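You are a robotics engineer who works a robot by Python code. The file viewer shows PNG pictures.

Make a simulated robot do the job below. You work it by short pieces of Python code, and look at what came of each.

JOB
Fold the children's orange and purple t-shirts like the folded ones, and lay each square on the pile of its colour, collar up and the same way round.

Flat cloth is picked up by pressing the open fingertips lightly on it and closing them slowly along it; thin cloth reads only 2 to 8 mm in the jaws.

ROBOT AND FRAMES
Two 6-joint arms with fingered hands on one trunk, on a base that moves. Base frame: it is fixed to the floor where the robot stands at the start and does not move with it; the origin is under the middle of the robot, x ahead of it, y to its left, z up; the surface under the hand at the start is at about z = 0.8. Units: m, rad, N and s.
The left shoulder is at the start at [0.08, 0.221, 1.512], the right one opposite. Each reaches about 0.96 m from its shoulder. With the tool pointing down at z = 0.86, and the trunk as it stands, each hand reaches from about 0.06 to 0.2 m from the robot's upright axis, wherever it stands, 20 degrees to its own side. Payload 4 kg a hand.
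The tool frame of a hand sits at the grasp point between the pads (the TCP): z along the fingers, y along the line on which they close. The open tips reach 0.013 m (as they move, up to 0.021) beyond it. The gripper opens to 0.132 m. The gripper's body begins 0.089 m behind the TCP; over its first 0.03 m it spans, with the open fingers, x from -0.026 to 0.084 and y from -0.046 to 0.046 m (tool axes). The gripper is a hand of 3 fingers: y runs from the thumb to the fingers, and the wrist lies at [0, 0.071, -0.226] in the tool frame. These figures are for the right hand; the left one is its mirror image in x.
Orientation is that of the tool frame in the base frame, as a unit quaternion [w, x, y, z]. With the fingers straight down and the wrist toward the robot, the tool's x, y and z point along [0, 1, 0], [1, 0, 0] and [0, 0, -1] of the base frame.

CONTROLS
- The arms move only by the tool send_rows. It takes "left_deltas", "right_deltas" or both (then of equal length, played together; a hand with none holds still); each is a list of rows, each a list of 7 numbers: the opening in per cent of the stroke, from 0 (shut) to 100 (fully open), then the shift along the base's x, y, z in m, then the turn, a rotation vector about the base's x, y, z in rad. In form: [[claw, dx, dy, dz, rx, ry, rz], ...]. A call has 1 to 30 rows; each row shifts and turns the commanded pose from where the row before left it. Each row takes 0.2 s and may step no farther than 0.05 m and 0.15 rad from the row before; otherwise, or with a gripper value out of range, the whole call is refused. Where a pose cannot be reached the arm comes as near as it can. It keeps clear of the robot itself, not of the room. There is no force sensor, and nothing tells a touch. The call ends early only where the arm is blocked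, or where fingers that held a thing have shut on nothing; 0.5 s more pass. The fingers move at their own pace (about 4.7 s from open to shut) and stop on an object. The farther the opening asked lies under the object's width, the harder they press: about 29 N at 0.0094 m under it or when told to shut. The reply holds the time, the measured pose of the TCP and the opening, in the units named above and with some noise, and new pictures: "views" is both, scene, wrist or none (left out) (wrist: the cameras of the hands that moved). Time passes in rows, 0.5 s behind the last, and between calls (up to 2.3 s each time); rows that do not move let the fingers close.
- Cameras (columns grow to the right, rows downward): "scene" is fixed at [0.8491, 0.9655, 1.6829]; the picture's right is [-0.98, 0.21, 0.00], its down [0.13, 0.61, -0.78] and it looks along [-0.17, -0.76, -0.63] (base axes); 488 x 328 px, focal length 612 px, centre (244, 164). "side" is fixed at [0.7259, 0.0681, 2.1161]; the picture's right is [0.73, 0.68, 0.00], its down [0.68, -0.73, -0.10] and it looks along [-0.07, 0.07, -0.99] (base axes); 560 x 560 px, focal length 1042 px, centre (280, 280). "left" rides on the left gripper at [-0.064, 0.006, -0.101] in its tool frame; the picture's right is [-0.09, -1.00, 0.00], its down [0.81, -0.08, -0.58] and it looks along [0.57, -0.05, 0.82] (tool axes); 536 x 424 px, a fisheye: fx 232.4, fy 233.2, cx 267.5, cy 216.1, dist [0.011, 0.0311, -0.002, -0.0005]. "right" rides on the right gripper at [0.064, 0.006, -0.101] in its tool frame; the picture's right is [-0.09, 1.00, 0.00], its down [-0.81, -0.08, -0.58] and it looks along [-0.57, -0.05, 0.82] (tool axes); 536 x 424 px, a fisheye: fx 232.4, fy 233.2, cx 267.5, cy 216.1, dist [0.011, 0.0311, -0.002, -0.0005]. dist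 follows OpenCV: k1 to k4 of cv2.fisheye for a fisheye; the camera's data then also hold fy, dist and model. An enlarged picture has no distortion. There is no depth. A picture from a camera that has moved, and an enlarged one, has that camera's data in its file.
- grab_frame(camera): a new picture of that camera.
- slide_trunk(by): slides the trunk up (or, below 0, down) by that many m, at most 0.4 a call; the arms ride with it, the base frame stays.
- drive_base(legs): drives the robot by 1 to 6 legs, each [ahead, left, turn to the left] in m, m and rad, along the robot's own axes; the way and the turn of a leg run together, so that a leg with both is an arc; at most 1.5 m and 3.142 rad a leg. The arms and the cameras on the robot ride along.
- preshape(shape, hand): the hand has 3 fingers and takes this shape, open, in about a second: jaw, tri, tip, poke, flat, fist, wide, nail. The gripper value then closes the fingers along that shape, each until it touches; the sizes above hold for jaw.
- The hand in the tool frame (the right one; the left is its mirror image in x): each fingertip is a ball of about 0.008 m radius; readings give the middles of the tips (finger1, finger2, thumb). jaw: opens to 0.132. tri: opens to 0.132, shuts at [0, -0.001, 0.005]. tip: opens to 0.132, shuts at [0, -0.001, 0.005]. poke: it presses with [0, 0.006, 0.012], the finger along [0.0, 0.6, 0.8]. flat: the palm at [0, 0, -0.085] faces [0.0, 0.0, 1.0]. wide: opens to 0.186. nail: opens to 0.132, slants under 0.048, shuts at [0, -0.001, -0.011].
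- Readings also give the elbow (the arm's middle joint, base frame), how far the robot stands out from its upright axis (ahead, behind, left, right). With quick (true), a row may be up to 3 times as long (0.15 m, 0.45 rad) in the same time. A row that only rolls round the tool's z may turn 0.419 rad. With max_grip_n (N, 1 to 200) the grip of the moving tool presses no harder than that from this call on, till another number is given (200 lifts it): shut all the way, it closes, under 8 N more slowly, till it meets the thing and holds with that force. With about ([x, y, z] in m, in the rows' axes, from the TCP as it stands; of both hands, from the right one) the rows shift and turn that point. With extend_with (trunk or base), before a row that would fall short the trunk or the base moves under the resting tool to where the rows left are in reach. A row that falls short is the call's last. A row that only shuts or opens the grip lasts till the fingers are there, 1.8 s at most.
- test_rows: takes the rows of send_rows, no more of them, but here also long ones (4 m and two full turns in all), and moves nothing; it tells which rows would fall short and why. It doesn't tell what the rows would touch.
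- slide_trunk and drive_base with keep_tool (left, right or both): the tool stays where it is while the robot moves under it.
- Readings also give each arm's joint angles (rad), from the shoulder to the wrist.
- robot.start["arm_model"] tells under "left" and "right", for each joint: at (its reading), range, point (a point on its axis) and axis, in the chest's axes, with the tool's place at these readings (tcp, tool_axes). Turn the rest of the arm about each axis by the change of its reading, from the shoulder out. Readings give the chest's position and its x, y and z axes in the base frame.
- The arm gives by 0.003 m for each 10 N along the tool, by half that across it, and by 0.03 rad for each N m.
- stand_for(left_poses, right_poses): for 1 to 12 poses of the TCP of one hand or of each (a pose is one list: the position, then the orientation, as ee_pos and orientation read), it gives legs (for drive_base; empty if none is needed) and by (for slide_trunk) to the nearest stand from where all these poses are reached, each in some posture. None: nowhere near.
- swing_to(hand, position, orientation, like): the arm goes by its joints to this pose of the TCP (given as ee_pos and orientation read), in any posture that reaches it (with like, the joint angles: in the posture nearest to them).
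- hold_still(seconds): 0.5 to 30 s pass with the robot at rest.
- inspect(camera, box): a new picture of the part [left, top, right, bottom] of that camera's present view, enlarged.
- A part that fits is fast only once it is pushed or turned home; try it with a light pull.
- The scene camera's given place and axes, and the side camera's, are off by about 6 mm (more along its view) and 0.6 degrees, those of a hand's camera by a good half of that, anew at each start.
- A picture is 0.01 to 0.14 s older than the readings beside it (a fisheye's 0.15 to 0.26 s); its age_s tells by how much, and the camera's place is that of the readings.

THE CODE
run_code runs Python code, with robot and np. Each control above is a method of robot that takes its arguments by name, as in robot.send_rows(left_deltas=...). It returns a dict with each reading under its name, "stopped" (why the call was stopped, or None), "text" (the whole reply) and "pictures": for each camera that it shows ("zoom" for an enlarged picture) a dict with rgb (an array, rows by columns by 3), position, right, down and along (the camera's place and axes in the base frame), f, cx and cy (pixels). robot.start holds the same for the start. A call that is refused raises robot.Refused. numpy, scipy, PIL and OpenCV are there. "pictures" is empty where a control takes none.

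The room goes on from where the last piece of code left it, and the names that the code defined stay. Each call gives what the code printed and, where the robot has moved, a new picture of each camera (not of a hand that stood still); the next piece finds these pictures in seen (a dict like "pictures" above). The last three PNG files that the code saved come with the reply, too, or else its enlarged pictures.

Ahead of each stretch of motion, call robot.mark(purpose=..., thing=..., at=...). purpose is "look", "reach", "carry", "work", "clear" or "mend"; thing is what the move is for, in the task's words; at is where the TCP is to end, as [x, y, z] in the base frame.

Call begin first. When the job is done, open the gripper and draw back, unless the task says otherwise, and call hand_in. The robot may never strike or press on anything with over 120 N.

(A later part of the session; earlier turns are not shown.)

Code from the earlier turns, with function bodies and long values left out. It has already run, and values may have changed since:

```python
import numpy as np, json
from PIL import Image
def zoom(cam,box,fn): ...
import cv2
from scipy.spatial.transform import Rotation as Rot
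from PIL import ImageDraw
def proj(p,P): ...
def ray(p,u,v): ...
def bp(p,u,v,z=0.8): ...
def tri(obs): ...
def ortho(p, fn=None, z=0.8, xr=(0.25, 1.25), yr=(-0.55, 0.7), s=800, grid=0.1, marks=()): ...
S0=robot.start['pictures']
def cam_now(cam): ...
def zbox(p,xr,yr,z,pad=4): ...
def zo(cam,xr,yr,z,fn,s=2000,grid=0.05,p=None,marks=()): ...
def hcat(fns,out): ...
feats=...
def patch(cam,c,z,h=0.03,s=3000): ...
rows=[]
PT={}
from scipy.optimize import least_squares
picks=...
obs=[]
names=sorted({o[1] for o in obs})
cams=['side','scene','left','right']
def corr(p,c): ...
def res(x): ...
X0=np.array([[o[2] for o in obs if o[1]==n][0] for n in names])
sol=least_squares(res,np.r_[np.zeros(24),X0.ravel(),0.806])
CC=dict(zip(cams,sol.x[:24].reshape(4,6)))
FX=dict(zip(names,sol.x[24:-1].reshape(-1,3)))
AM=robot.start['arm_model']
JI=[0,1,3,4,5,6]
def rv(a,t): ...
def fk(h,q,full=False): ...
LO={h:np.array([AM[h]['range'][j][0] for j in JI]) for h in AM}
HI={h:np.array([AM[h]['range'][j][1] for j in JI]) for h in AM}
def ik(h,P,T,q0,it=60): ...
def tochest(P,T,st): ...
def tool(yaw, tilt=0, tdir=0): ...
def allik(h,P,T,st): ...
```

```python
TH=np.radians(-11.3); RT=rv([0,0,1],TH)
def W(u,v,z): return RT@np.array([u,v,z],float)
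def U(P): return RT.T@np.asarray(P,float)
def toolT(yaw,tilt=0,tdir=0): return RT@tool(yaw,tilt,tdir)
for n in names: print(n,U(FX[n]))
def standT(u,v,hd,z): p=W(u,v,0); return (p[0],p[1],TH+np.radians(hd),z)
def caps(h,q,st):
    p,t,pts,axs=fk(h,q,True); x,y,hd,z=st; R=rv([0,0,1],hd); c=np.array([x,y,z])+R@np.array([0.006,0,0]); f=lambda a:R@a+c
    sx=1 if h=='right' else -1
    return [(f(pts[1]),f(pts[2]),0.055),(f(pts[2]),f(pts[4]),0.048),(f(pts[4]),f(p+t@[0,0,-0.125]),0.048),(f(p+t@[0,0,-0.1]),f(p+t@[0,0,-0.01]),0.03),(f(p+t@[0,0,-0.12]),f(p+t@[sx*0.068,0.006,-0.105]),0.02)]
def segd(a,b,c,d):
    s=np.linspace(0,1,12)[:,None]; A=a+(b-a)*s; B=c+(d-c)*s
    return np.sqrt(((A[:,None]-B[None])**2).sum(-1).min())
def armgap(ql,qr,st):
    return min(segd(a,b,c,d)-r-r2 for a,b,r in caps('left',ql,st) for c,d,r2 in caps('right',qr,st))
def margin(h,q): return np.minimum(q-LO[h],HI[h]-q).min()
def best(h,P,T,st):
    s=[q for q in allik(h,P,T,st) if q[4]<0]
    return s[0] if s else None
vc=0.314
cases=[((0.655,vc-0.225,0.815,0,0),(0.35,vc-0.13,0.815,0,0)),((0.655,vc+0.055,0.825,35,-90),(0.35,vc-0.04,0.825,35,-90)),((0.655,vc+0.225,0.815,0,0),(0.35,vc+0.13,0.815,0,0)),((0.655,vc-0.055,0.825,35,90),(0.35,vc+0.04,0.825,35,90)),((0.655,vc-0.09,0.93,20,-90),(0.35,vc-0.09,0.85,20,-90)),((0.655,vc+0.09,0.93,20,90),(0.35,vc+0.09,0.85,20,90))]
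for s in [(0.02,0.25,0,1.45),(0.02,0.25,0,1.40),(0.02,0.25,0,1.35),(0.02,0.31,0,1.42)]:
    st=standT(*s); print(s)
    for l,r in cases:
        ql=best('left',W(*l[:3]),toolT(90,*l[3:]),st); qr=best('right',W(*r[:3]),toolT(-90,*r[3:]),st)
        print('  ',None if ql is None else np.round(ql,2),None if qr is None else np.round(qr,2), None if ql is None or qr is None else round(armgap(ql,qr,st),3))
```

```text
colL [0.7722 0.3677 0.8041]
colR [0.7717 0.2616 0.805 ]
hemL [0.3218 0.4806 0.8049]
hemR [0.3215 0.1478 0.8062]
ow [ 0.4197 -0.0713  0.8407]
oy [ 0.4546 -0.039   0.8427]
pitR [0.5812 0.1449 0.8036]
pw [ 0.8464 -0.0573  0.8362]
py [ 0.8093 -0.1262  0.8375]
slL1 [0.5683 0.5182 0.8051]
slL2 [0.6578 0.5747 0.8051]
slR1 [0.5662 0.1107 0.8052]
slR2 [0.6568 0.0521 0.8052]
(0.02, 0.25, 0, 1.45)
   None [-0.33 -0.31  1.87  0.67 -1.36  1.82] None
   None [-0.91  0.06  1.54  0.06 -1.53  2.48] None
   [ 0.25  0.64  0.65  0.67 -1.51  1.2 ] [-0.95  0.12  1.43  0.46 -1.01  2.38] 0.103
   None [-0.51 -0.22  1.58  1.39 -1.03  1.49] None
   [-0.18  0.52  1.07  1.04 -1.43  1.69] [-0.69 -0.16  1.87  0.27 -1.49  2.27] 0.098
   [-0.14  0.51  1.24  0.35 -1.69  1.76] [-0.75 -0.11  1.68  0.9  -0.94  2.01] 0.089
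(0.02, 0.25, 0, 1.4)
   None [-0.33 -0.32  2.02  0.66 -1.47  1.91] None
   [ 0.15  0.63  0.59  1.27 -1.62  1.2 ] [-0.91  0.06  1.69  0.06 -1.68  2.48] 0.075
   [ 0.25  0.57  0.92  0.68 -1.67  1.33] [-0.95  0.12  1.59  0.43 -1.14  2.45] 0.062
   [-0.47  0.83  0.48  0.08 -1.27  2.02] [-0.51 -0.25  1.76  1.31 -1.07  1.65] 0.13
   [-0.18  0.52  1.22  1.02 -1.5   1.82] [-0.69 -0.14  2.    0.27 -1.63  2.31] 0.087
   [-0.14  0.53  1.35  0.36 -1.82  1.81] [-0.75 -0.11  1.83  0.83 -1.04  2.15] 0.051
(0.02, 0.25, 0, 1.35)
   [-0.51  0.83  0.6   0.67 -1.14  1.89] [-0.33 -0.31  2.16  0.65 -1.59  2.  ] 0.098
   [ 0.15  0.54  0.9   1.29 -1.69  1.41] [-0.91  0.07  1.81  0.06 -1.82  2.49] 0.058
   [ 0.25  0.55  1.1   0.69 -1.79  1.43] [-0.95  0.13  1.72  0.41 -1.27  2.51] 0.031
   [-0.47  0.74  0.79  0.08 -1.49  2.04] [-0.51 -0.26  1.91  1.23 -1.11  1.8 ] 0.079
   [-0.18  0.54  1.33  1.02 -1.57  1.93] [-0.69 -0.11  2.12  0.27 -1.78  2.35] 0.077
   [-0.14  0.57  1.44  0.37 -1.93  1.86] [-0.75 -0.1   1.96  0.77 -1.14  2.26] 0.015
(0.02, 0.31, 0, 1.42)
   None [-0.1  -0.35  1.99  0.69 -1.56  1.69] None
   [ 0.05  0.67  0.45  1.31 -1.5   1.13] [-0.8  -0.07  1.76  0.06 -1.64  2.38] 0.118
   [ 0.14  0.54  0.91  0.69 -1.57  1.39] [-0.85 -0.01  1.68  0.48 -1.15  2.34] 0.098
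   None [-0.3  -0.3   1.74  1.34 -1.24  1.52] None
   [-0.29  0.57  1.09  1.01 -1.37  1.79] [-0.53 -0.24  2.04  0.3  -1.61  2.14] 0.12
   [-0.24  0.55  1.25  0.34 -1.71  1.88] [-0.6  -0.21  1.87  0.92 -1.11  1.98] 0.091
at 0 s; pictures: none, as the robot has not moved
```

```python
def chk(s,cases):
    st=standT(*s); print(s)
    for l,r in cases:
        ql=best('left',W(*l[:3]),toolT(*l[3:]),st) if l else None; qr=best('right',W(*r[:3]),toolT(*r[3:]),st) if r else None
        print('  ',None if ql is None else np.round(ql,2),None if qr is None else np.round(qr,2), None if ql is None or qr is None else round(armgap(ql,qr,st),3))
def mir(c): return (c[0],2*vc-c[1],c[2],-c[3],c[4],-c[5])
cs=[((0.35,vc-0.13,0.815,90,0,0),(0.655,vc-0.225,0.815,-115,0,0)),((0.35,vc-0.09,0.85,90,20,-90),(0.655,vc-0.09,0.93,-100,20,-90)),((0.35,vc-0.04,0.825,90,35,-90),(0.655,vc+0.055,0.825,-80,35,-90))]
cs+= [(mir(r),mir(l)) for l,r in cs]
for s in [(0.02,0.314,0,1.42),(0.02,0.314,0,1.38),(0.04,0.314,0,1.42),(0.04,0.28,0,1.40)]: chk(s,cs)
```

```text
(0.02, 0.314, 0, 1.42)
   [-0.84 -0.02  1.69  0.49 -1.16  2.33] [ 0.13  0.42  1.1   0.68 -1.34  1.78] 0.088
   [-0.59 -0.22  1.87  0.93 -1.12  1.97] [-0.26  0.52  1.3   0.3  -1.62  2.03] 0.089
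   [-0.29 -0.3   1.74  1.34 -1.26  1.52] None None
   [ 0.13  0.42  1.1   0.68 -1.34  1.78] [-0.85 -0.02  1.69  0.49 -1.16  2.34] 0.088
   [-0.26  0.52  1.31  0.3  -1.62  2.03] [-0.59 -0.22  1.87  0.93 -1.12  1.98] 0.089
   None [-0.29 -0.3   1.74  1.34 -1.26  1.52] None
(0.02, 0.314, 0, 1.38)
   [-0.84 -0.02  1.8   0.47 -1.26  2.39] [ 0.13  0.41  1.23  0.67 -1.43  1.86] 0.068
   [-0.59 -0.22  1.99  0.89 -1.19  2.07] [-0.26  0.54  1.38  0.3  -1.72  2.06] 0.062
   [-0.29 -0.32  1.87  1.3  -1.29  1.63] None None
   [ 0.13  0.41  1.23  0.67 -1.44  1.86] [-0.85 -0.01  1.8   0.47 -1.26  2.39] 0.068
   [-0.26  0.54  1.39  0.3  -1.72  2.06] [-0.59 -0.22  1.99  0.89 -1.19  2.08] 0.061
   None [-0.29 -0.32  1.87  1.3  -1.29  1.63] None
(0.04, 0.314, 0, 1.42)
   [-0.89 -0.06  1.73  0.47 -1.14  2.38] [ 0.13  0.36  1.2   0.68 -1.37  1.8 ] 0.082
   [-0.63 -0.26  1.91  0.92 -1.08  1.99] [-0.27  0.47  1.39  0.3  -1.65  2.05] 0.082
   [-0.31 -0.35  1.78  1.34 -1.24  1.51] None None
   [ 0.14  0.36  1.2   0.68 -1.37  1.8 ] [-0.89 -0.05  1.72  0.47 -1.14  2.38] 0.081
   [-0.27  0.47  1.4   0.3  -1.65  2.05] [-0.63 -0.26  1.91  0.91 -1.08  2.  ] 0.081
   None [-0.31 -0.35  1.78  1.34 -1.23  1.51] None
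(0.04, 0.28, 0, 1.4)
   [-0.82 -0.12  1.85  0.49 -1.22  2.34] [ 0.07  0.34  1.28  0.66 -1.38  1.89] 0.086
   [-0.53 -0.31  2.01  0.94 -1.19  1.97] [-0.33  0.51  1.39  0.29 -1.67  2.11] 0.085
   [-0.17 -0.38  1.86  1.32 -1.38  1.53] None None
   [ 0.2   0.37  1.24  0.68 -1.45  1.78] [-0.94  0.02  1.7   0.43 -1.16  2.46] 0.055
   [-0.2   0.46  1.47  0.31 -1.73  2.01] [-0.72 -0.21  1.92  0.85 -1.05  2.12] 0.051
   [-0.52  0.96  0.21  0.13 -1.23  1.9 ] [-0.44 -0.33  1.82  1.32 -1.12  1.61] 0.167
at 0 s; pictures: none, as the robot has not moved
```

```python
def q2R(q): return Rot.from_quat([q[1],q[2],q[3],q[0]]).as_matrix()
def R2q(R): q=Rot.from_matrix(R).as_quat(); return [q[3],q[0],q[1],q[2]]
CMD={}; LAST={'r':robot.start}
def sync(r,hands=('left','right'),w=True):
    LAST['r']=r
    for h in hands:
        ww=CMD[h][2] if h in CMD else r[h+'_grip_width']
        CMD[h]=(np.array(r[h+'_ee_pos']),q2R(r[h+'_orientation']),ww)
def stand(r=None):
    r=r or LAST['r']; x,y,hd=r['robot x, y, heading']; return (x,y,hd,r['chest position'][2])
def qnow(h): return np.array(LAST['r'][h+'_joint angles'])[JI]
def show(r):
    print('t',r['clock'],'stopped',r['stopped'],'base',r['robot x, y, heading'],'chest z',r['chest position'][2])
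    for h in('left','right'):
        P=np.array(r[h+'_ee_pos']); print(' ',h,'uvz',U(P),'err',U(P-CMD[h][0]),'rot %.3f'%np.linalg.norm(Rot.from_matrix(q2R(r[h+'_orientation'])@CMD[h][1].T).as_rotvec()),'w',r[h+'_grip_width'],'q',np.round(qnow(h),2),'tips',r[h+'_fingertips'])
def leg_to(u,v,hd):
    x,y,h,_=stand(); t=W(u,v,0); d=rv([0,0,1],-h)@(t-[x,y,0]); th=TH+np.radians(hd)-h
    M=np.eye(2) if abs(th)<1e-4 else np.array([[np.sin(th),-(1-np.cos(th))],[1-np.cos(th),np.sin(th)]])/th
    a=np.linalg.solve(M,d[:2]); return [float(a[0]),float(a[1]),float(th)]
sync(robot.start)
chk((0.05,0.31,0,1.39),[(cs[2][0],(0.655,vc+0.055,0.825,-80,25,-90)),((0.655,vc-0.055,0.825,80,25,90),cs[5][1]),cs[0],cs[1],cs[3],cs[4]])
leg=leg_to(0.05,0.31,0); print(leg)
robot.mark(purpose='reach',thing='orange t-shirt',at=W(0.655,0.09,0.81).tolist())
r=robot.drive_base(legs=[leg]); sync(r); show(r); print(U([*r['robot x, y, heading'][:2],0]), r['text'])
```

```text
(0.05, 0.31, 0, 1.39)
   [-0.31 -0.4   1.9   1.32 -1.26  1.59] [-0.53  0.77  0.64  0.28 -1.39  1.9 ] 0.139
   [-0.52  0.75  0.69  0.28 -1.42  1.9 ] [-0.34 -0.39  1.89  1.32 -1.22  1.6 ] 0.132
   [-0.9  -0.08  1.84  0.44 -1.21  2.43] [ 0.13  0.32  1.34  0.66 -1.45  1.87] 0.066
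   [-0.64 -0.29  2.02  0.88 -1.13  2.07] [-0.28  0.46  1.49  0.3  -1.74  2.09] 0.06
   [ 0.15  0.32  1.33  0.67 -1.46  1.85] [-0.92 -0.06  1.82  0.44 -1.21  2.45] 0.061
   [-0.26  0.46  1.5   0.3  -1.75  2.07] [-0.67 -0.28  2.01  0.87 -1.11  2.09] 0.056
[0.08055600288235785, 0.3021166070562387, -0.19422220547535926]
t 2.7 stopped None base [0.1053, 0.2924, -0.192] chest z 1.5114
  left uvz [0.7754 0.5315 0.9941] err [0. 0. 0.] rot 0.000 w 0.132 q [ 0.    0.64  1.03  0.   -1.86  0.  ] tips [[-0.0121, 0.074, 0.0052], [0.0114, 0.0742, 0.0056], [0.0002, -0.0752, 0.0043]]
  right uvz [0.7286 0.2476 1.0715] err [0. 0. 0.] rot 0.000 w 0.132 q [-0.23  1.26  0.03  0.16 -1.97  0.24] tips [[0.0121, 0.0736, 0.0054], [-0.0122, 0.074, 0.0042], [0.0, -0.075, 0.0044]]
[0.046  0.3074 0.    ] clock: 2.7
left_ee_pos: [0.8645, 0.3693, 0.9941]
left_orientation: [0.191, 0.747, 0.618, 0.157]
left_grip_width: 0.132
left_shape: jaw
left_fingertips: [[-0.0121, 0.074, 0.0052], [0.0114, 0.0742, 0.0056], [0.0002, -0.0752, 0.0043]]
left_joint angles: [0.0, 0.641, 0.0, 1.031, 0.0, -1.864, 0.0]
left_elbow: [0.476, 0.443, 1.2331]
right_ee_pos: [0.763, 0.1, 1.0715]
right_orientation: [-0.002, 0.771, 0.637, -0.004]
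right_grip_width: 0.132
right_shape: jaw
right_fingertips: [[0.0121, 0.0736, 0.0054], [-0.0122, 0.074, 0.0042], [0.0, -0.075, 0.0044]]
right_joint angles: [-0.234, 1.257, 0.0, 0.031, 0.161, -1.97, 0.243]
right_elbow: [0.51, 0.073, 1.432]
trunk travel left (down, up): [-0.764, 0.076]
robot x, y, heading: [0.1053, 0.2924, -0.192]
stands out: [0.82, 0.29, 0.3, 0.3]
chest position: [0.1128, 0.2902, 1.5114]
chest axes: [[0.9818, -0.1896, -0.0045], [0.1896, 0.9819, -0.0017], [0.0048, 0.0008, 1.0]]
at 3 s; pictures: scene, right, left, side
```

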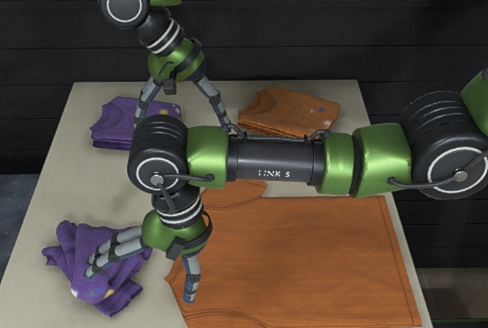

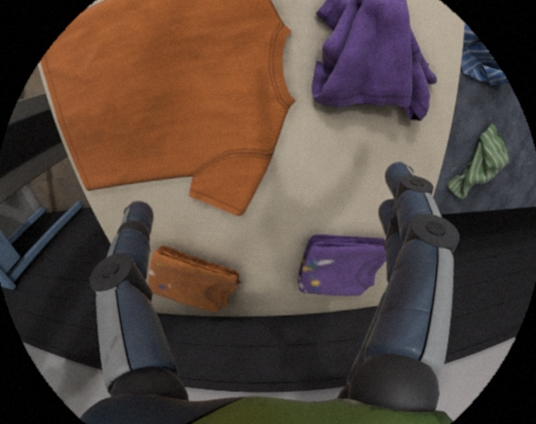

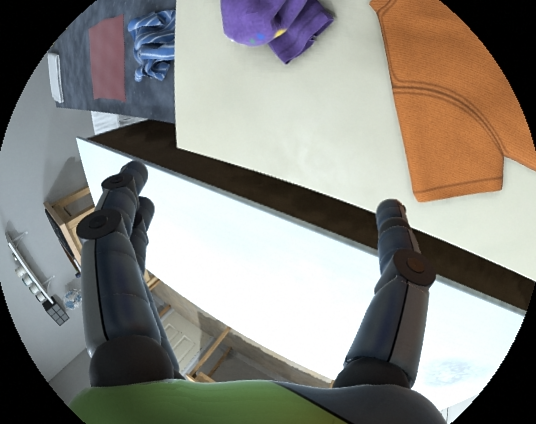

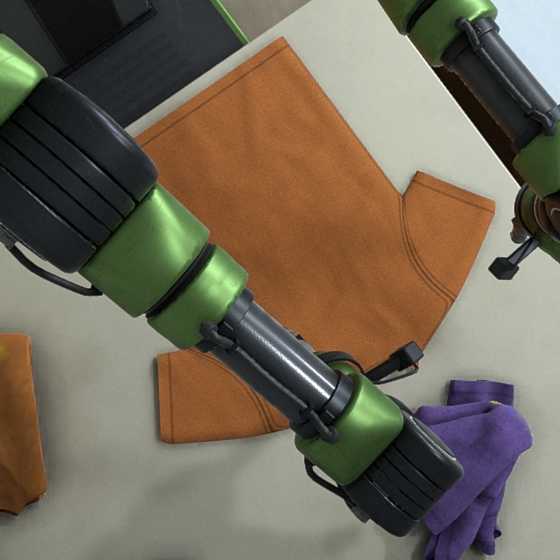

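```python
from scipy.spatial.transform import Slerp, RotationSpline
from scipy.interpolate import PchipInterpolator, CubicSpline
def ease(n,k=0.25):
    t=(np.arange(n)+0.5)/n; v=np.clip(np.minimum(t,1-t)/k,0,1)**0.8+0.15; s=np.cumsum(v); return s/s[-1]
def seg(h,way,n,start=None,eased=True,knots=None):
    # way: list of (P,R,w); smooth path from the present command through them, n rows
    pts=[start or CMD[h]]+list(way)
    if knots is None:
        d=[max(np.linalg.norm(b[0]-a[0])/0.045,np.linalg.norm(Rot.from_matrix(b[1]@a[1].T).as_rotvec())/0.14,1e-3) for a,b in zip(pts[:-1],pts[1:])]
        knots=np.r_[0,np.cumsum(d)]/sum(d)
    s=ease(n) if eased else np.arange(1,n+1)/n; s=np.clip(s,0,1)
    P=PchipInterpolator(knots,np.array([p[0] for p in pts]))(s) if len(pts)>2 else np.array([pts[0][0]+(pts[1][0]-pts[0][0])*a for a in s])
    Rm=Slerp(knots,Rot.from_matrix(np.array([p[1] for p in pts])))(s).as_matrix()
    ws=[pts[min(len(pts)-1,max(1,np.searchsorted(knots,a-1e-9)))][2] for a in s]
    return [(P[i],Rm[i],ws[i]) for i in range(n)]
def rows_of(h,path,start=None):
    a=start or CMD[h]; out=[]
    for b in path:
        out.append([float(np.clip(b[2]/0.132*100,0,100))]+(b[0]-a[0]).tolist()+Rot.from_matrix(b[1]@a[1].T).as_rotvec().tolist()); a=b
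    return out
def sim(L=None,R=None,st=None,q0=None,verbose=True):
    st=st or stand(); n=max(len(L or []),len(R or [])); q={h:(q0[h] if q0 else qnow(h)) for h in('left','right')}
    worst={h:0 for h in q}; mg={h:9 for h in q}; gap=9; jump={h:0 for h in q}; low=9; stp=0;trn=0; gi=0
    for h,p in(('left',L),('right',R)):
        if p and not q0:
            rr=np.array(rows_of(h,p)); stp=max(stp,np.linalg.norm(rr[:,1:4],axis=1).max()); trn=max(trn,np.linalg.norm(rr[:,4:],axis=1).max())
    for i in range(n):
        for h,p in(('left',L),('right',R)):
            if not p: continue
            b=p[min(i,len(p)-1)]; qq,e=ik(h,*tochest(b[0],b[1],st),q[h]); jump[h]=max(jump[h],np.abs(qq-q[h]).max()); q[h]=qq
            worst[h]=max(worst[h],e); mg[h]=min(mg[h],margin(h,qq))
            for a,b2,rad in caps(h,qq,st)[:3]:
                for s in np.linspace(0,1,6):
                    x=a+(b2-a)*s
                    if U(x)[0]>0.308-rad: low=min(low,x[2]-rad)
        g=armgap(q['left'],q['right'],st)
        if g<gap: gap=g; gi=i
    if verbose: print('rows',n,'step %.3f turn %.3f'%(stp,trn),'err',{h:round(worst[h],4) for h in q},'margin',{h:round(mg[h],2) for h in q},'jump',{h:round(jump[h],2) for h in q},'gap %.3f@%d low %.3f'%(gap,gi,low),'q',{h:np.round(q[h],2).tolist() for h in q})
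    return dict(ok=max(worst.values())<0.002 and stp<=0.05 and trn<=0.15,q=q,gap=gap,err=worst,low=low)
def go(L=None,R=None,views='none',quiet=False,**kw):
    n=max(len(L or []),len(R or [])); paths={}
    for h,p in(('left',L),('right',R)):
        if p: paths[h]=list(p)+[p[-1]]*(n-len(p))
    for i in range(0,n,30):
        a={h+'_deltas':rows_of(h,p[i:i+30]) for h,p in paths.items()}
        r=robot.send_rows(**a,views=views if i+30>=n else 'none',**kw); LAST['r']=r
        for h,p in paths.items(): CMD[h]=p[i:i+30][-1]
        if r['stopped']:
            print('STOPPED',r['stopped']); print(r['text']); sync(r,list(paths)); break
    if not quiet: show(r)
    return r
def test(L=None,R=None):
    n=max(len(L or []),len(R or [])); a={h+'_deltas':rows_of(h,(list(p)+[p[-1]]*(n-len(p)))[:30]) for h,p in(('left',L),('right',R)) if p}
    print(robot.test_rows(**a)['text'])
def PT_(u,v,z,yaw,tilt=0,tdir=0,w=0.0): return (W(u,v,z),toolT(yaw,tilt,tdir),w)
# pinch centres: outer tip about 5 mm inside the edge, opening 42 mm
w0=0.042; half=w0/2+0.008
gh=np.array([0.322+0.026,0.1478+0.005+half])
cuffdir=np.array([0.5662-0.6568,0.1107-0.0521]); cuffdir/=np.linalg.norm(cuffdir); inw=np.array([cuffdir[1],-cuffdir[0]])
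gs=np.array([0.6568,0.0521])+0.026*cuffdir+(0.005+half)*inw; print(gh,gs,inw)
L=seg('left',[PT_(*gh,0.86+0.12,90,w=w0)],20); R=seg('right',[PT_(*gs,0.86+0.12,-120,w=w0)],20)
s=sim(L,R); test(L,R)
```

```text
[0.348  0.1818] [0.6534 0.0948] [0.5431 0.8397]
rows 20 step 0.034 turn 0.130 err {'left': np.float64(0.0099), 'right': np.float64(0.8038)} margin {'left': np.float64(0.0), 'right': np.float64(0.0)} jump {'left': np.float64(0.16), 'right': np.float64(3.29)} gap 0.003@6 low 1.056 q {'left': [-0.9, -0.06, 1.94, 0.43, -1.33, 2.48], 'right': [0.09, 0.49, 1.3, 0.62, -1.47, -3.0]}
left hand would fall short: row 6, 7, 8 (row 6: joint 5 at its end (1 is at the shoulder); short by 0.035 m and 0.105 rad; another posture of the arm reaches the last pose; with extend_with the robot looks for a place from which the rows are in reach)
right hand would fall short: row 2, 3, 4, 5, 6, 7, 8, 9, 10, 11, 12, 13, 14, 15, 16, 17, 18, 19 (row 2: joint 3 at its end (1 is at the shoulder); short by 0.005 m and 0.052 rad; another posture of the arm reaches the last pose; with extend_with the robot looks for a place from which the rows are in reach)
left fingertips at the last pose, as now bent (base frame): [[0.401, 0.179, 0.977], [0.377, 0.183, 0.977], [0.36, 0.035, 0.978]]
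right fingertips at the last pose, as now bent (base frame): [[0.615, -0.101, 0.977], [0.597, -0.085, 0.977], [0.704, 0.019, 0.977]]
at 3 s; pictures: scene, side
```

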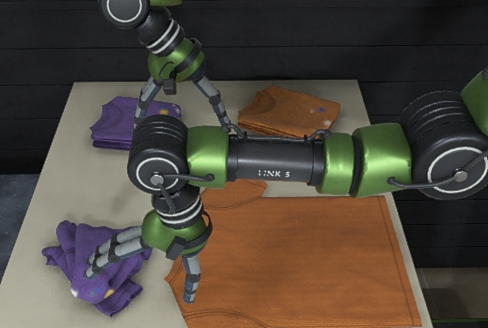

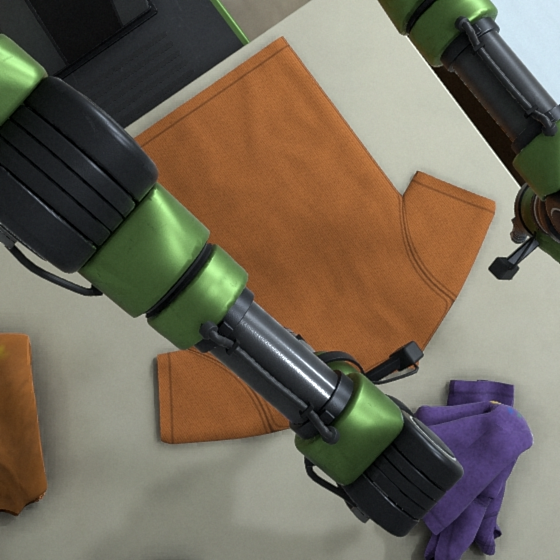

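```python
def fromchest(p,t,st):
    x,y,hd,z=st; R=rv([0,0,1],hd); c=np.array([x,y,z])+R@np.array([0.006,0,0]); return R@p+c,R@t
def jseg(h,tg,n,st=None,start=None,q0=None,q1=None,lift=0.0,delay=0,eased=True):
    st=st or stand(); a=start or CMD[h]
    q0,_=ik(h,*tochest(a[0],a[1],st),qnow(h) if q0 is None else q0)
    if q1 is None:
        c=allik(h,tg[0],tg[1],st); assert c,'no ik '+h
        q1=min(c,key=lambda q:np.abs(q-q0).sum())
    f=lambda q:fromchest(*fk(h,q),st)
    p0,t0=f(q0); p1,t1=f(q1); e0=Rot.from_matrix(a[1]@t0.T).as_rotvec(); e1=Rot.from_matrix(tg[1]@t1.T).as_rotvec()
    out=[(a[0],a[1],tg[2])]*delay
    for s in (ease(n-delay) if eased else np.arange(1,n-delay+1)/(n-delay)):
        p,t=f(q0+(q1-q0)*s); p=p+(1-s)*(a[0]-p0)+s*(tg[0]-p1)+np.array([0,0,lift*np.sin(np.pi*s)])
        out.append((p,Rot.from_rotvec((1-s)*e0+s*e1).as_matrix()@t,tg[2]))
    return out
def pp(path,k=1):
    for p in path[::k]: print('   ',U(p[0]),'z-axis',np.round(U(p[1][:,2]),2),'y',np.round(U(p[1][:,1]),2),round(p[2],4))
L=jseg('left',PT_(*gh,0.98,90,w=w0),21); R=jseg('right',PT_(*gs,0.98,-120,w=w0),21)
s=sim(L,R); test(L,R); pp(L,3); pp(R,3)
```

```text
rows 21 step 0.041 turn 0.129 err {'left': np.float64(0.0002), 'right': np.float64(0.0282)} margin {'left': np.float64(0.18), 'right': np.float64(0.03)} jump {'left': np.float64(0.15), 'right': np.float64(0.18)} gap 0.041@20 low 1.027 q {'left': [-0.9, -0.06, 1.94, 0.43, -1.33, 2.48], 'right': [0.11, 0.31, 1.48, 0.63, -1.49, 2.03]}
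right hand would fall short: row 7, 8, 9, 10, 11, 12, 13, 14, 15, 16, 17, 18, 19, 20, 21 (row 7: joint 3 at its end (1 is at the shoulder); short by 0.016 m and 0.122 rad; another posture of the arm reaches the last pose; with extend_with the robot looks for a place from which the rows are in reach)
left fingertips at the last pose, as now bent (base frame): [[0.401, 0.179, 0.977], [0.377, 0.184, 0.977], [0.36, 0.035, 0.978]]
right fingertips at the last pose, as now bent (base frame): [[0.615, -0.1, 0.977], [0.597, -0.084, 0.977], [0.704, 0.02, 0.978]]
    [0.775  0.5244 0.9931] z-axis [ 0.49  0.01 -0.87] y [0.87 0.03 0.49] 0.042
    [0.766  0.4758 0.9872] z-axis [ 0.54  0.09 -0.84] y [0.82 0.17 0.55] 0.042
    [0.7283 0.4018 0.98  ] z-axis [ 0.57  0.18 -0.8 ] y [0.69 0.42 0.59] 0.042
    [0.6622 0.332  0.9727] z-axis [ 0.53  0.23 -0.82] y [0.54 0.66 0.53] 0.042
    [0.5732 0.2706 0.9665] z-axis [ 0.42  0.22 -0.88] y [0.36 0.85 0.38] 0.042
    [0.4663 0.2194 0.9665] z-axis [ 0.24  0.13 -0.96] y [0.19 0.97 0.18] 0.042
    [0.377  0.1893 0.9751] z-axis [ 0.06  0.04 -1.  ] y [0.04 1.   0.04] 0.042
    [0.7319 0.2442 1.0678] z-axis [ 0.01 -0.01 -1.  ] y [ 1.   -0.02  0.01] 0.042
    [0.7506 0.2201 1.0446] z-axis [ 0.08 -0.07 -0.99] y [ 0.97 -0.23  0.09] 0.042
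    [0.7636 0.1801 1.0147] z-axis [ 0.14 -0.16 -0.98] y [ 0.82 -0.54  0.2 ] 0.042
    [0.7566 0.1422 0.992 ] z-axis [ 0.14 -0.22 -0.97] y [ 0.54 -0.8   0.26] 0.042
    [0.7322 0.1132 0.9774] z-axis [ 0.09 -0.22 -0.97] y [ 0.19 -0.95  0.23] 0.042
    [0.6958 0.097  0.9724] z-axis [ 0.03 -0.15 -0.99] y [-0.17 -0.97  0.14] 0.042
    [0.6639 0.0941 0.9769] z-axis [ 0.   -0.04 -1.  ] y [-0.43 -0.9   0.04] 0.042
at 3 s; pictures: scene, side
```

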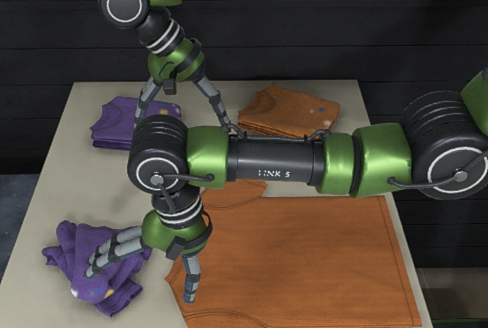

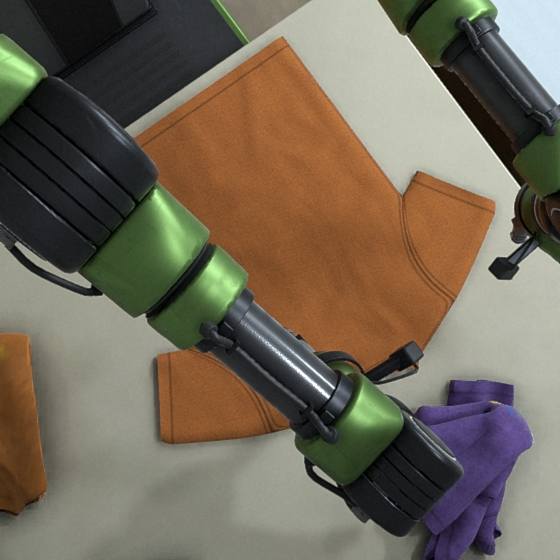

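```python
def q7(q): return [float(q[0]),float(q[1]),0.0]+[float(x) for x in q[2:]]
tg=PT_(*gs,0.98,-120,w=w0)
robot.mark(purpose='reach',thing='orange t-shirt, right cuff and hem corner',at=W(*gs,0.86).tolist())
r=robot.swing_to(hand='right',position=tg[0].tolist(),orientation=R2q(tg[1]),like=q7(s['q']['right'])); sync(r,['right']); show(r)
L=jseg('left',PT_(*gh,0.98,90,w=w0),21); R=seg('right',[tg],21)
s=sim(L,R)
if s['ok'] and not r['stopped']:
    r=go(L,R)
    if not r['stopped']:
        r=robot.slide_trunk(by=-0.12); sync(r); show(r)
```

```text
t 6.2 stopped None base [0.1052, 0.2923, -0.192] chest z 1.5113
  left uvz [0.7746 0.5292 0.9949] err [-0.0008 -0.0023  0.0008] rot 0.002 w 0.132 q [ 0.    0.64  1.03  0.   -1.86  0.  ] tips [[-0.0121, 0.074, 0.0052], [0.0114, 0.0742, 0.0056], [0.0002, -0.0752, 0.0043]]
  right uvz [0.6534 0.0943 0.9796] err [0. 0. 0.] rot 0.000 w 0.132 q [ 0.11  0.3   1.51  0.63 -1.49  2.05] tips [[0.0121, 0.0736, 0.0054], [-0.0122, 0.074, 0.0042], [0.0, -0.075, 0.0044]]
rows 21 step 0.041 turn 0.112 err {'left': np.float64(0.0002), 'right': np.float64(0.0002)} margin {'left': np.float64(0.18), 'right': np.float64(0.52)} jump {'left': np.float64(0.15), 'right': np.float64(0.03)} gap 0.041@20 low 1.027 q {'left': [-0.9, -0.06, 1.94, 0.43, -1.33, 2.48], 'right': [0.11, 0.31, 1.48, 0.63, -1.49, 2.03]}
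t 11.8 stopped None base [0.1052, 0.2923, -0.192] chest z 1.5113
  left uvz [0.3457 0.1797 0.9818] err [-0.0023 -0.0021  0.0018] rot 0.007 w 0.0416 q [-0.9  -0.06  1.96  0.43 -1.34  2.49] tips [[-0.0112, 0.0288, 0.0057], [0.0124, 0.0286, 0.0045], [0.0001, -0.0298, 0.0043]]
  right uvz [0.6535 0.094  0.9798] err [ 0.     -0.0008 -0.0002] rot 0.007 w 0.0432 q [ 0.11  0.31  1.5   0.63 -1.5   2.04] tips [[0.0124, 0.0289, 0.005], [-0.0115, 0.0284, 0.0044], [0.0001, -0.0297, 0.0039]]
t 13.9 stopped None base [0.1052, 0.2923, -0.192] chest z 1.392
  left uvz [0.3462 0.1801 0.8622] err [0. 0. 0.] rot 0.000 w 0.0416 q [-0.9  -0.06  1.96  0.43 -1.34  2.48] tips [[-0.0112, 0.0288, 0.0057], [0.0124, 0.0286, 0.0045], [0.0001, -0.0298, 0.0043]]
  right uvz [0.6533 0.0947 0.8609] err [0. 0. 0.] rot 0.000 w 0.0432 q [ 0.11  0.31  1.5   0.63 -1.49  2.04] tips [[0.0124, 0.0289, 0.005], [-0.0115, 0.0284, 0.0044], [0.0001, -0.0297, 0.0039]]
at 14 s; pictures: scene, right, left, side
```

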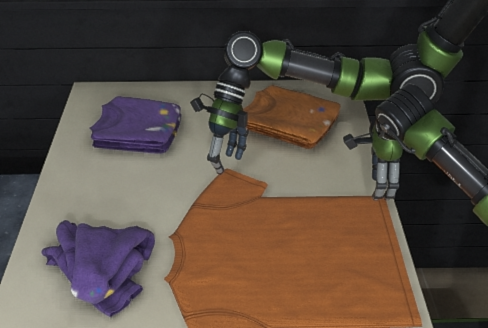

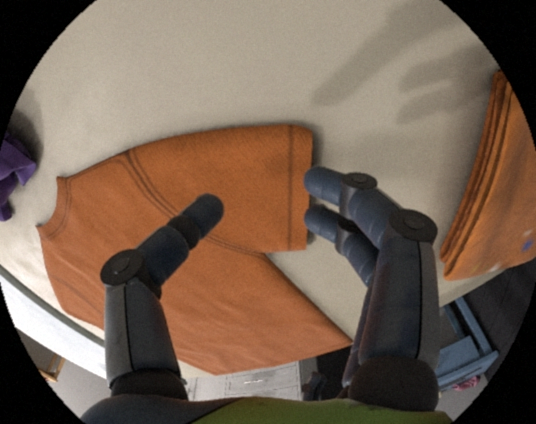

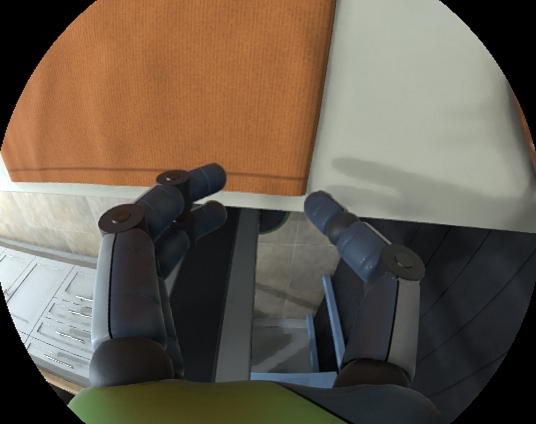

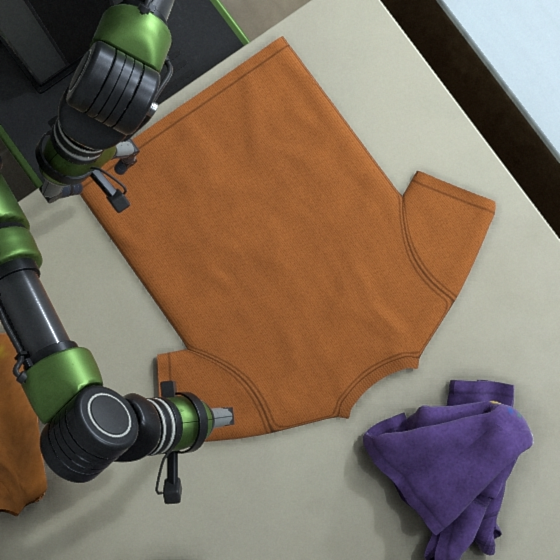

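```python
def fix(cam,p):
    if cam in('side','scene'): return corr(p,CC[cam])
    return p
def oT(p,fn=None,z=0.805,ur=(0.28,1.1),vr=(-0.33,0.65),s=1000,grid=0.05,marks=(),lines=()):
    us=ur[1]-(np.arange(int(round((ur[1]-ur[0])*s))))/s; vs=vr[1]-(np.arange(int(round((vr[1]-vr[0])*s))))/s
    A,B=np.meshgrid(us,vs,indexing='ij'); P=np.stack([A,B,np.full_like(A,z)],-1)@RT.T
    uv=proj(p,P).astype(np.float32)
    im=cv2.remap(np.ascontiguousarray(p['rgb']),uv[...,0],uv[...,1],cv2.INTER_CUBIC)
    I=Image.fromarray(im); d=ImageDraw.Draw(I,'RGBA'); f=lambda m:((vr[1]-m[1])*s,(ur[1]-m[0])*s)
    if grid:
        for x in np.arange(np.ceil(ur[0]/grid)*grid,ur[1],grid):
            r=(ur[1]-x)*s; d.line([(0,r),(I.width,r)],fill=(0,255,255,55)); d.text((2,r),'%.2f'%x,fill=(255,255,0,255))
        for y in np.arange(np.ceil(vr[0]/grid)*grid,vr[1],grid):
            c=(vr[1]-y)*s; d.line([(c,0),(c,I.height)],fill=(0,255,255,55)); d.text((c+2,2),'%.2f'%y,fill=(255,255,0,255))
    for m in marks:
        c,r=f(m); k=0.008*s; d.ellipse([c-k,r-k,c+k,r+k],outline=(255,255,255,255))
    for l in lines: d.line([f(m) for m in l],fill=(0,255,0,200))
    if fn: I.save(fn)
    return I
def zT(cam,ur,vr,z=0.805,s=2000,grid=0.05,marks=(),lines=(),fn=None):
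    p=fix(cam,cam_now(cam)); C=np.array([W(a,b,z) for a in np.linspace(*ur,5) for b in np.linspace(*vr,5)]); uv=proj(p,C); H,Wd=p['rgb'].shape[:2]
    b=[int(max(0,uv[:,0].min()-3)),int(max(0,uv[:,1].min()-3)),int(min(Wd,uv[:,0].max()+3)),int(min(H,uv[:,1].max()+3))]
    q=p
    if max((b[2]-b[0])/Wd,(b[3]-b[1])/H)<0.7 and b[2]-b[0]>8 and b[3]-b[1]>8: q=fix(cam,robot.inspect(camera=cam,box=b)['pictures']['zoom'])
    return oT(q,fn,z,ur,vr,s,grid,marks,lines)
def cat(ims,fn):
    o=Image.new('RGB',(sum(i.width for i in ims),max(i.height for i in ims))); x=0
    for i in ims: o.paste(i,(x,0)); x+=i.width
    o.save(fn)
def tipsT(h,pose=None):
    P,R,w=pose or CMD[h]; return [U(P+R@np.array(t)) for t in([0.012,w/2+0.008,0.005],[-0.012,w/2+0.008,0.005],[0,-w/2-0.009,0.004])]
r=LAST['r']
cat([oT(seen['left'],None,0.805,(0.28,0.48),(0.08,0.28),3000,marks=tipsT('left')),oT(seen['right'],None,0.805,(0.54,0.78),(0.0,0.24),2500,marks=tipsT('right'))],'o1.png')
```

```text
at 14 s; pictures: o1.png
```

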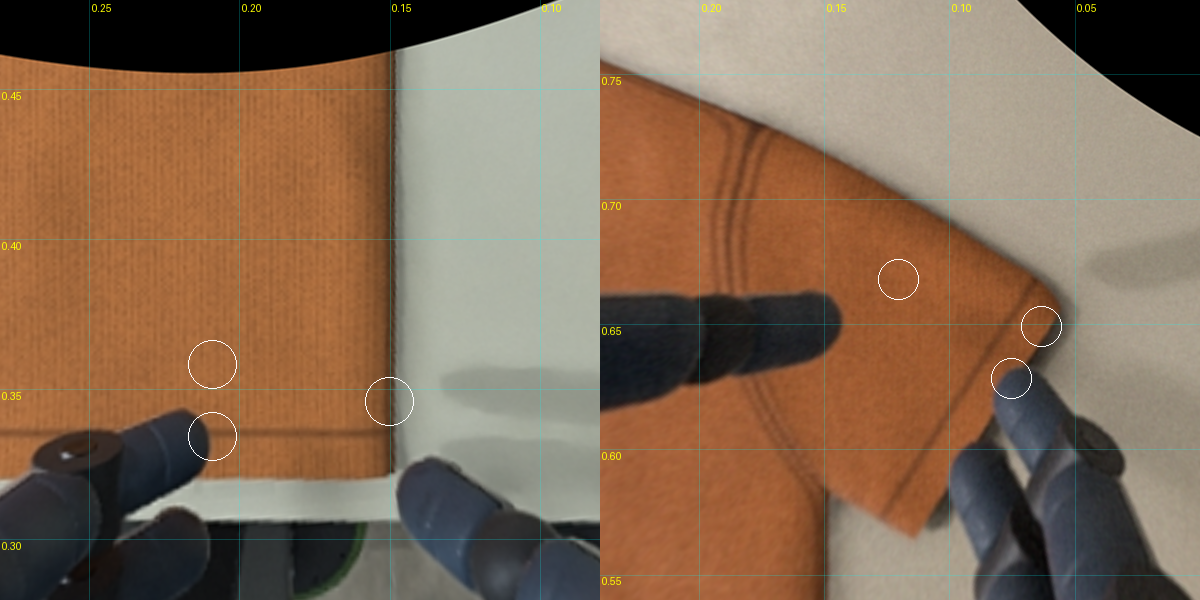

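```python
gh=np.array([0.347,0.1835]); gs=gs+0.001*inw
L=seg('left',[PT_(*gh,0.8125,90,w=w0)],6); R=seg('right',[PT_(*gs,0.8125,-120,w=w0)],6)
robot.mark(purpose='reach',thing='orange t-shirt, right cuff and hem corner',at=W(*gs,0.8125).tolist())
r=go(L,R)
```

```text
t 15.6 stopped None base [0.1052, 0.2923, -0.192] chest z 1.3924
  left uvz [0.3468 0.1832 0.8159] err [-0.0002 -0.0003  0.0034] rot 0.009 w 0.0424 q [-0.9  -0.08  1.84  0.44 -1.21  2.43] tips [[-0.0112, 0.0288, 0.0057], [0.0124, 0.0286, 0.0045], [0.0001, -0.0298, 0.0043]]
  right uvz [0.654  0.0955 0.8156] err [-0.     -0.0001  0.0031] rot 0.005 w 0.0435 q [ 0.11  0.3   1.37  0.64 -1.38  1.96] tips [[0.0124, 0.0289, 0.005], [-0.0115, 0.0284, 0.0044], [0.0001, -0.0297, 0.0039]]
at 16 s; pictures: scene, right, left, side
```

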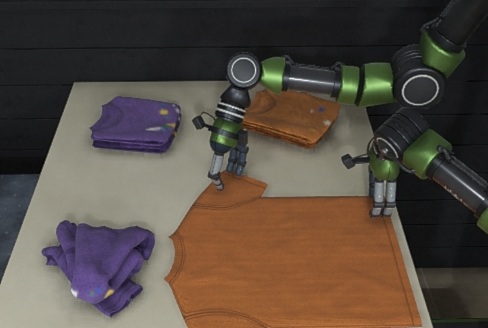

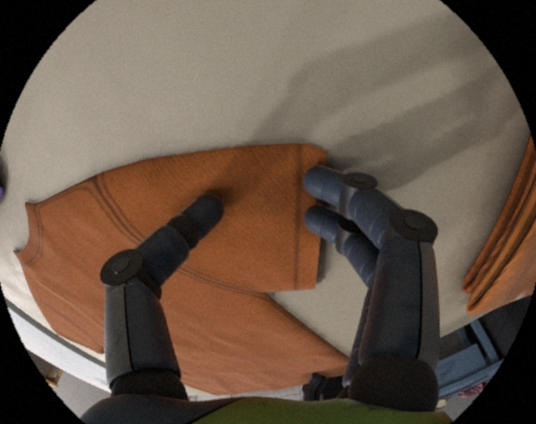

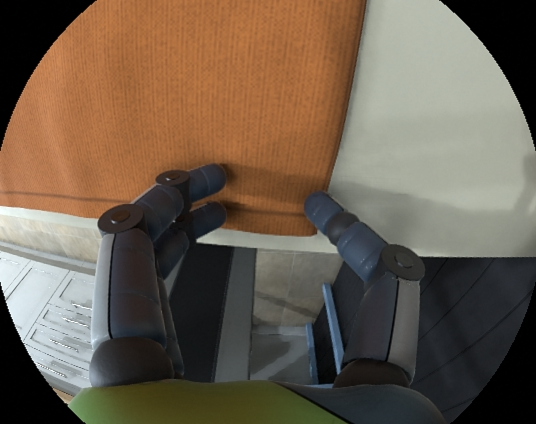

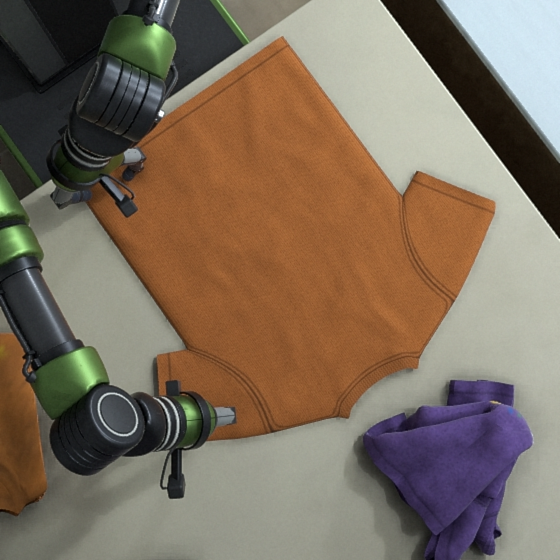

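```python
def pinch(h,shift,w_from,dz=0.0,step=0.0045,wend=0.004):
    # close slowly; 'shift' is the direction (table axes) of the jaw that is to stay in place (scaled 0..1)
    P,R,_=CMD[h]; out=[]; ws=list(np.arange(w_from-step,0.0125,-step))
    for w in ws: out.append((P+W(*(np.array(shift)*(w_from-w)/2),dz),R,w))
    wl=ws[-1]
    for w in (wl-step,max(wl-2*step,wend),wend,wend): out.append((P+W(*(np.array(shift)*(w_from-w)/2),dz),R,0.0))
    return out
robot.mark(purpose='work',thing='orange t-shirt: pinch right cuff and hem corner',at=W(*(gs+0.019*inw),0.814).tolist())
L=pinch('left',(0,1),w0,dz=0.0012); R=pinch('right',inw,w0,dz=0.0012)
r=go(L,R)
```

```text
t 17.8 stopped None base [0.1052, 0.2923, -0.192] chest z 1.3921
  left uvz [0.3466 0.2022 0.8142] err [-0.0004 -0.0003  0.0005] rot 0.005 w 0.0095 q [-0.86 -0.13  1.88  0.46 -1.22  2.39] tips [[-0.0119, 0.0062, 0.0026], [0.0125, 0.0064, 0.0018], [0.0004, -0.0045, 0.0006]]
  right uvz [0.6645 0.1108 0.8136] err [ 0.0002 -0.0007 -0.0001] rot 0.007 w 0.0111 q [ 0.07  0.32  1.33  0.63 -1.35  1.98] tips [[0.0118, 0.0074, 0.0017], [-0.0115, 0.0067, 0.0018], [0.0001, -0.005, -0.0011]]
at 18 s; pictures: scene, right, left, side
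```

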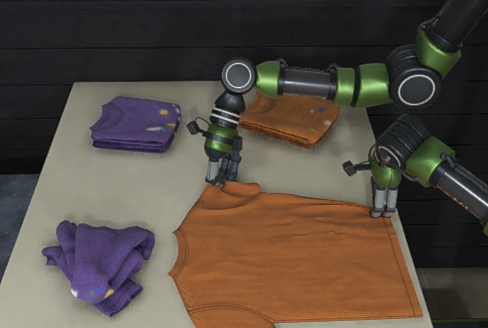

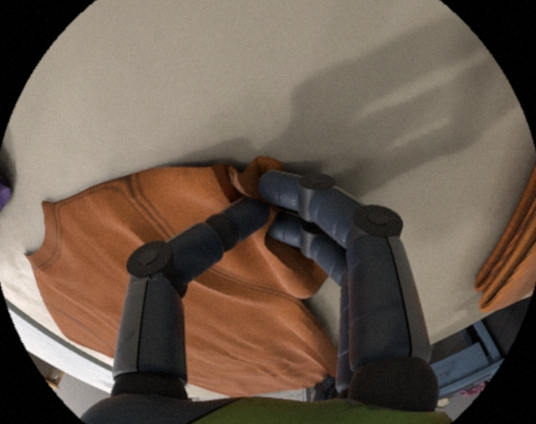

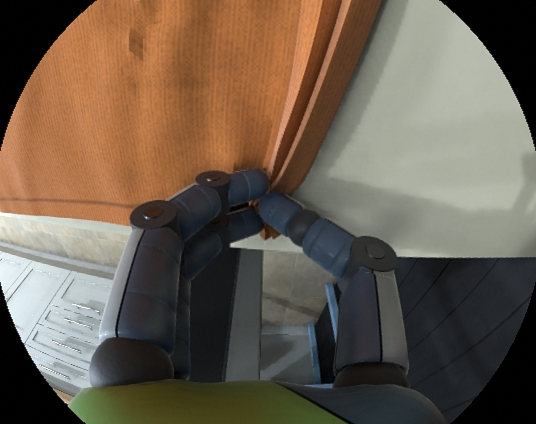

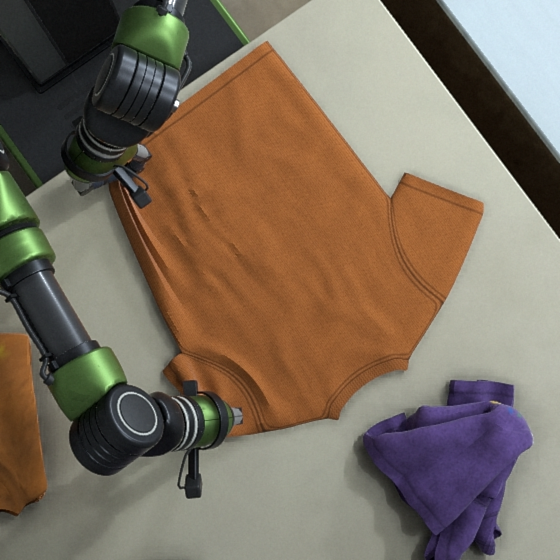

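```python
show(LAST['r'])
p=fix('side',cam_now('side'))
oT(p,'o1.png',0.805,(0.28,0.85),(0.0,0.62),1600,marks=tipsT('left')+tipsT('right'))
a=robot.inspect(camera='left',box=[190,130,350,260])['pictures']['zoom']['rgb']
b=robot.inspect(camera='right',box=[190,130,350,300])['pictures']['zoom']['rgb']
cat([Image.fromarray(a),Image.fromarray(b)],'o2.png')
```

```text
t 17.8 stopped None base [0.1052, 0.2923, -0.192] chest z 1.3921
  left uvz [0.3466 0.2022 0.8142] err [-0.0004 -0.0003  0.0005] rot 0.005 w 0.0095 q [-0.86 -0.13  1.88  0.46 -1.22  2.39] tips [[-0.0119, 0.0062, 0.0026], [0.0125, 0.0064, 0.0018], [0.0004, -0.0045, 0.0006]]
  right uvz [0.6645 0.1108 0.8136] err [ 0.0002 -0.0007 -0.0001] rot 0.007 w 0.0111 q [ 0.07  0.32  1.33  0.63 -1.35  1.98] tips [[0.0118, 0.0074, 0.0017], [-0.0115, 0.0067, 0.0018], [0.0001, -0.005, -0.0011]]
at 18 s; pictures: o1.png, o2.png
```

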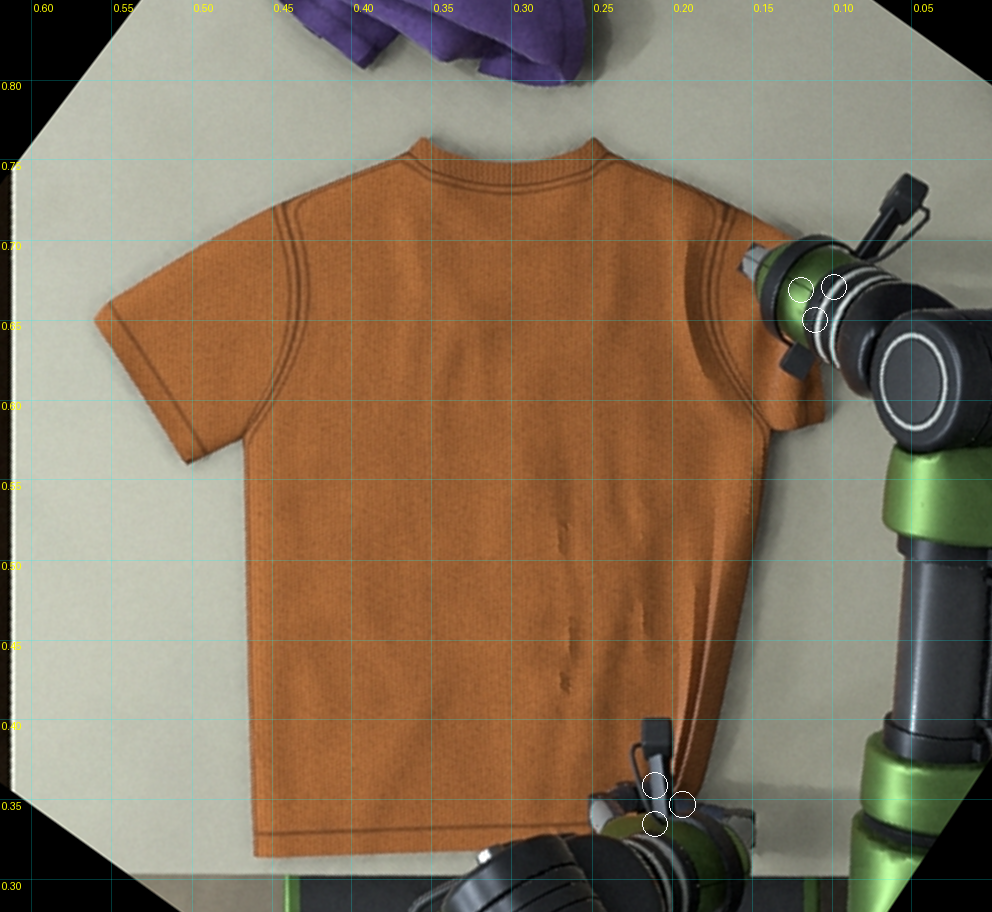

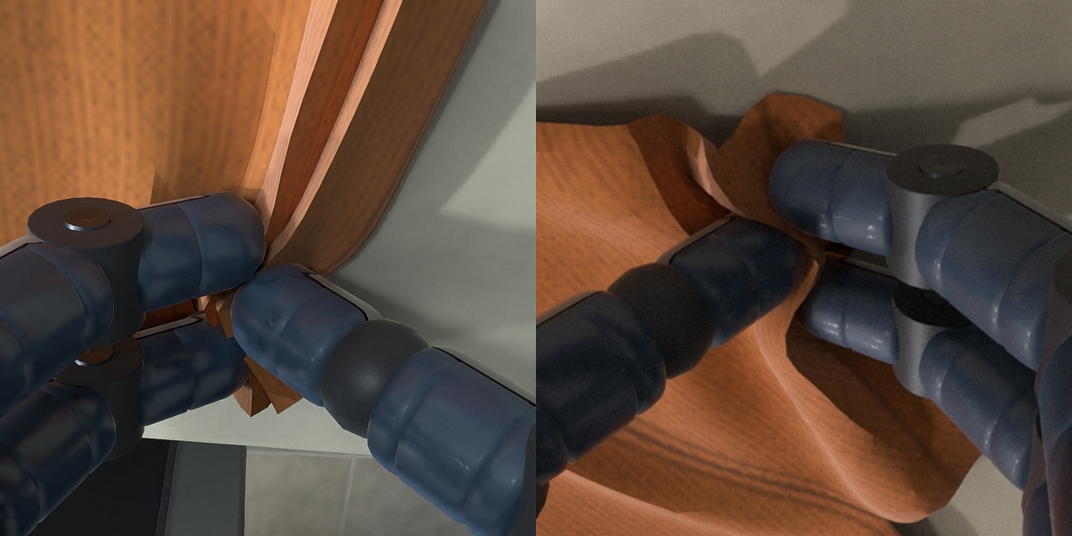

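```python
robot.mark(purpose='work',thing='orange t-shirt: fold the right side in',at=W(0.664,0.235,0.915).tolist())
L=seg('left',[PT_(0.347,0.205,0.830,90,8,-90),PT_(0.347,0.220,0.842,90,22,-90)],9)
R=seg('right',[PT_(0.664,0.125,0.862,-115,4,-90),PT_(0.664,0.175,0.902,-107,10,-90),PT_(0.664,0.235,0.912,-100,16,-90)],9)
s=sim(L,R)
if s['ok']: r=go(L,R)
```

```text
rows 9 step 0.026 turn 0.065 err {'left': np.float64(0.0002), 'right': np.float64(0.0002)} margin {'left': np.float64(0.58), 'right': np.float64(0.35)} jump {'left': np.float64(0.07), 'right': np.float64(0.06)} gap 0.070@5 low 0.894 q {'left': [-0.63, -0.29, 1.98, 0.94, -1.1, 2.0], 'right': [-0.26, 0.48, 1.41, 0.36, -1.65, 2.07]}
t 20.9 stopped None base [0.1052, 0.2923, -0.192] chest z 1.392
  left uvz [0.3464 0.2196 0.8416] err [-0.0006 -0.0004 -0.0004] rot 0.006 w 0.0081 q [-0.63 -0.3   1.99  0.93 -1.1   2.01] tips [[-0.0121, 0.0065, 0.0036], [0.0117, 0.0052, 0.0037], [0.0004, -0.0045, 0.0006]]
  right uvz [0.6646 0.2354 0.911 ] err [ 0.0006  0.0004 -0.001 ] rot 0.011 w 0.0108 q [-0.27  0.47  1.43  0.36 -1.65  2.08] tips [[0.0122, 0.0067, 0.0022], [-0.0115, 0.0067, 0.0018], [0.0001, -0.005, -0.0011]]
at 21 s; pictures: scene, right, left, side
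```

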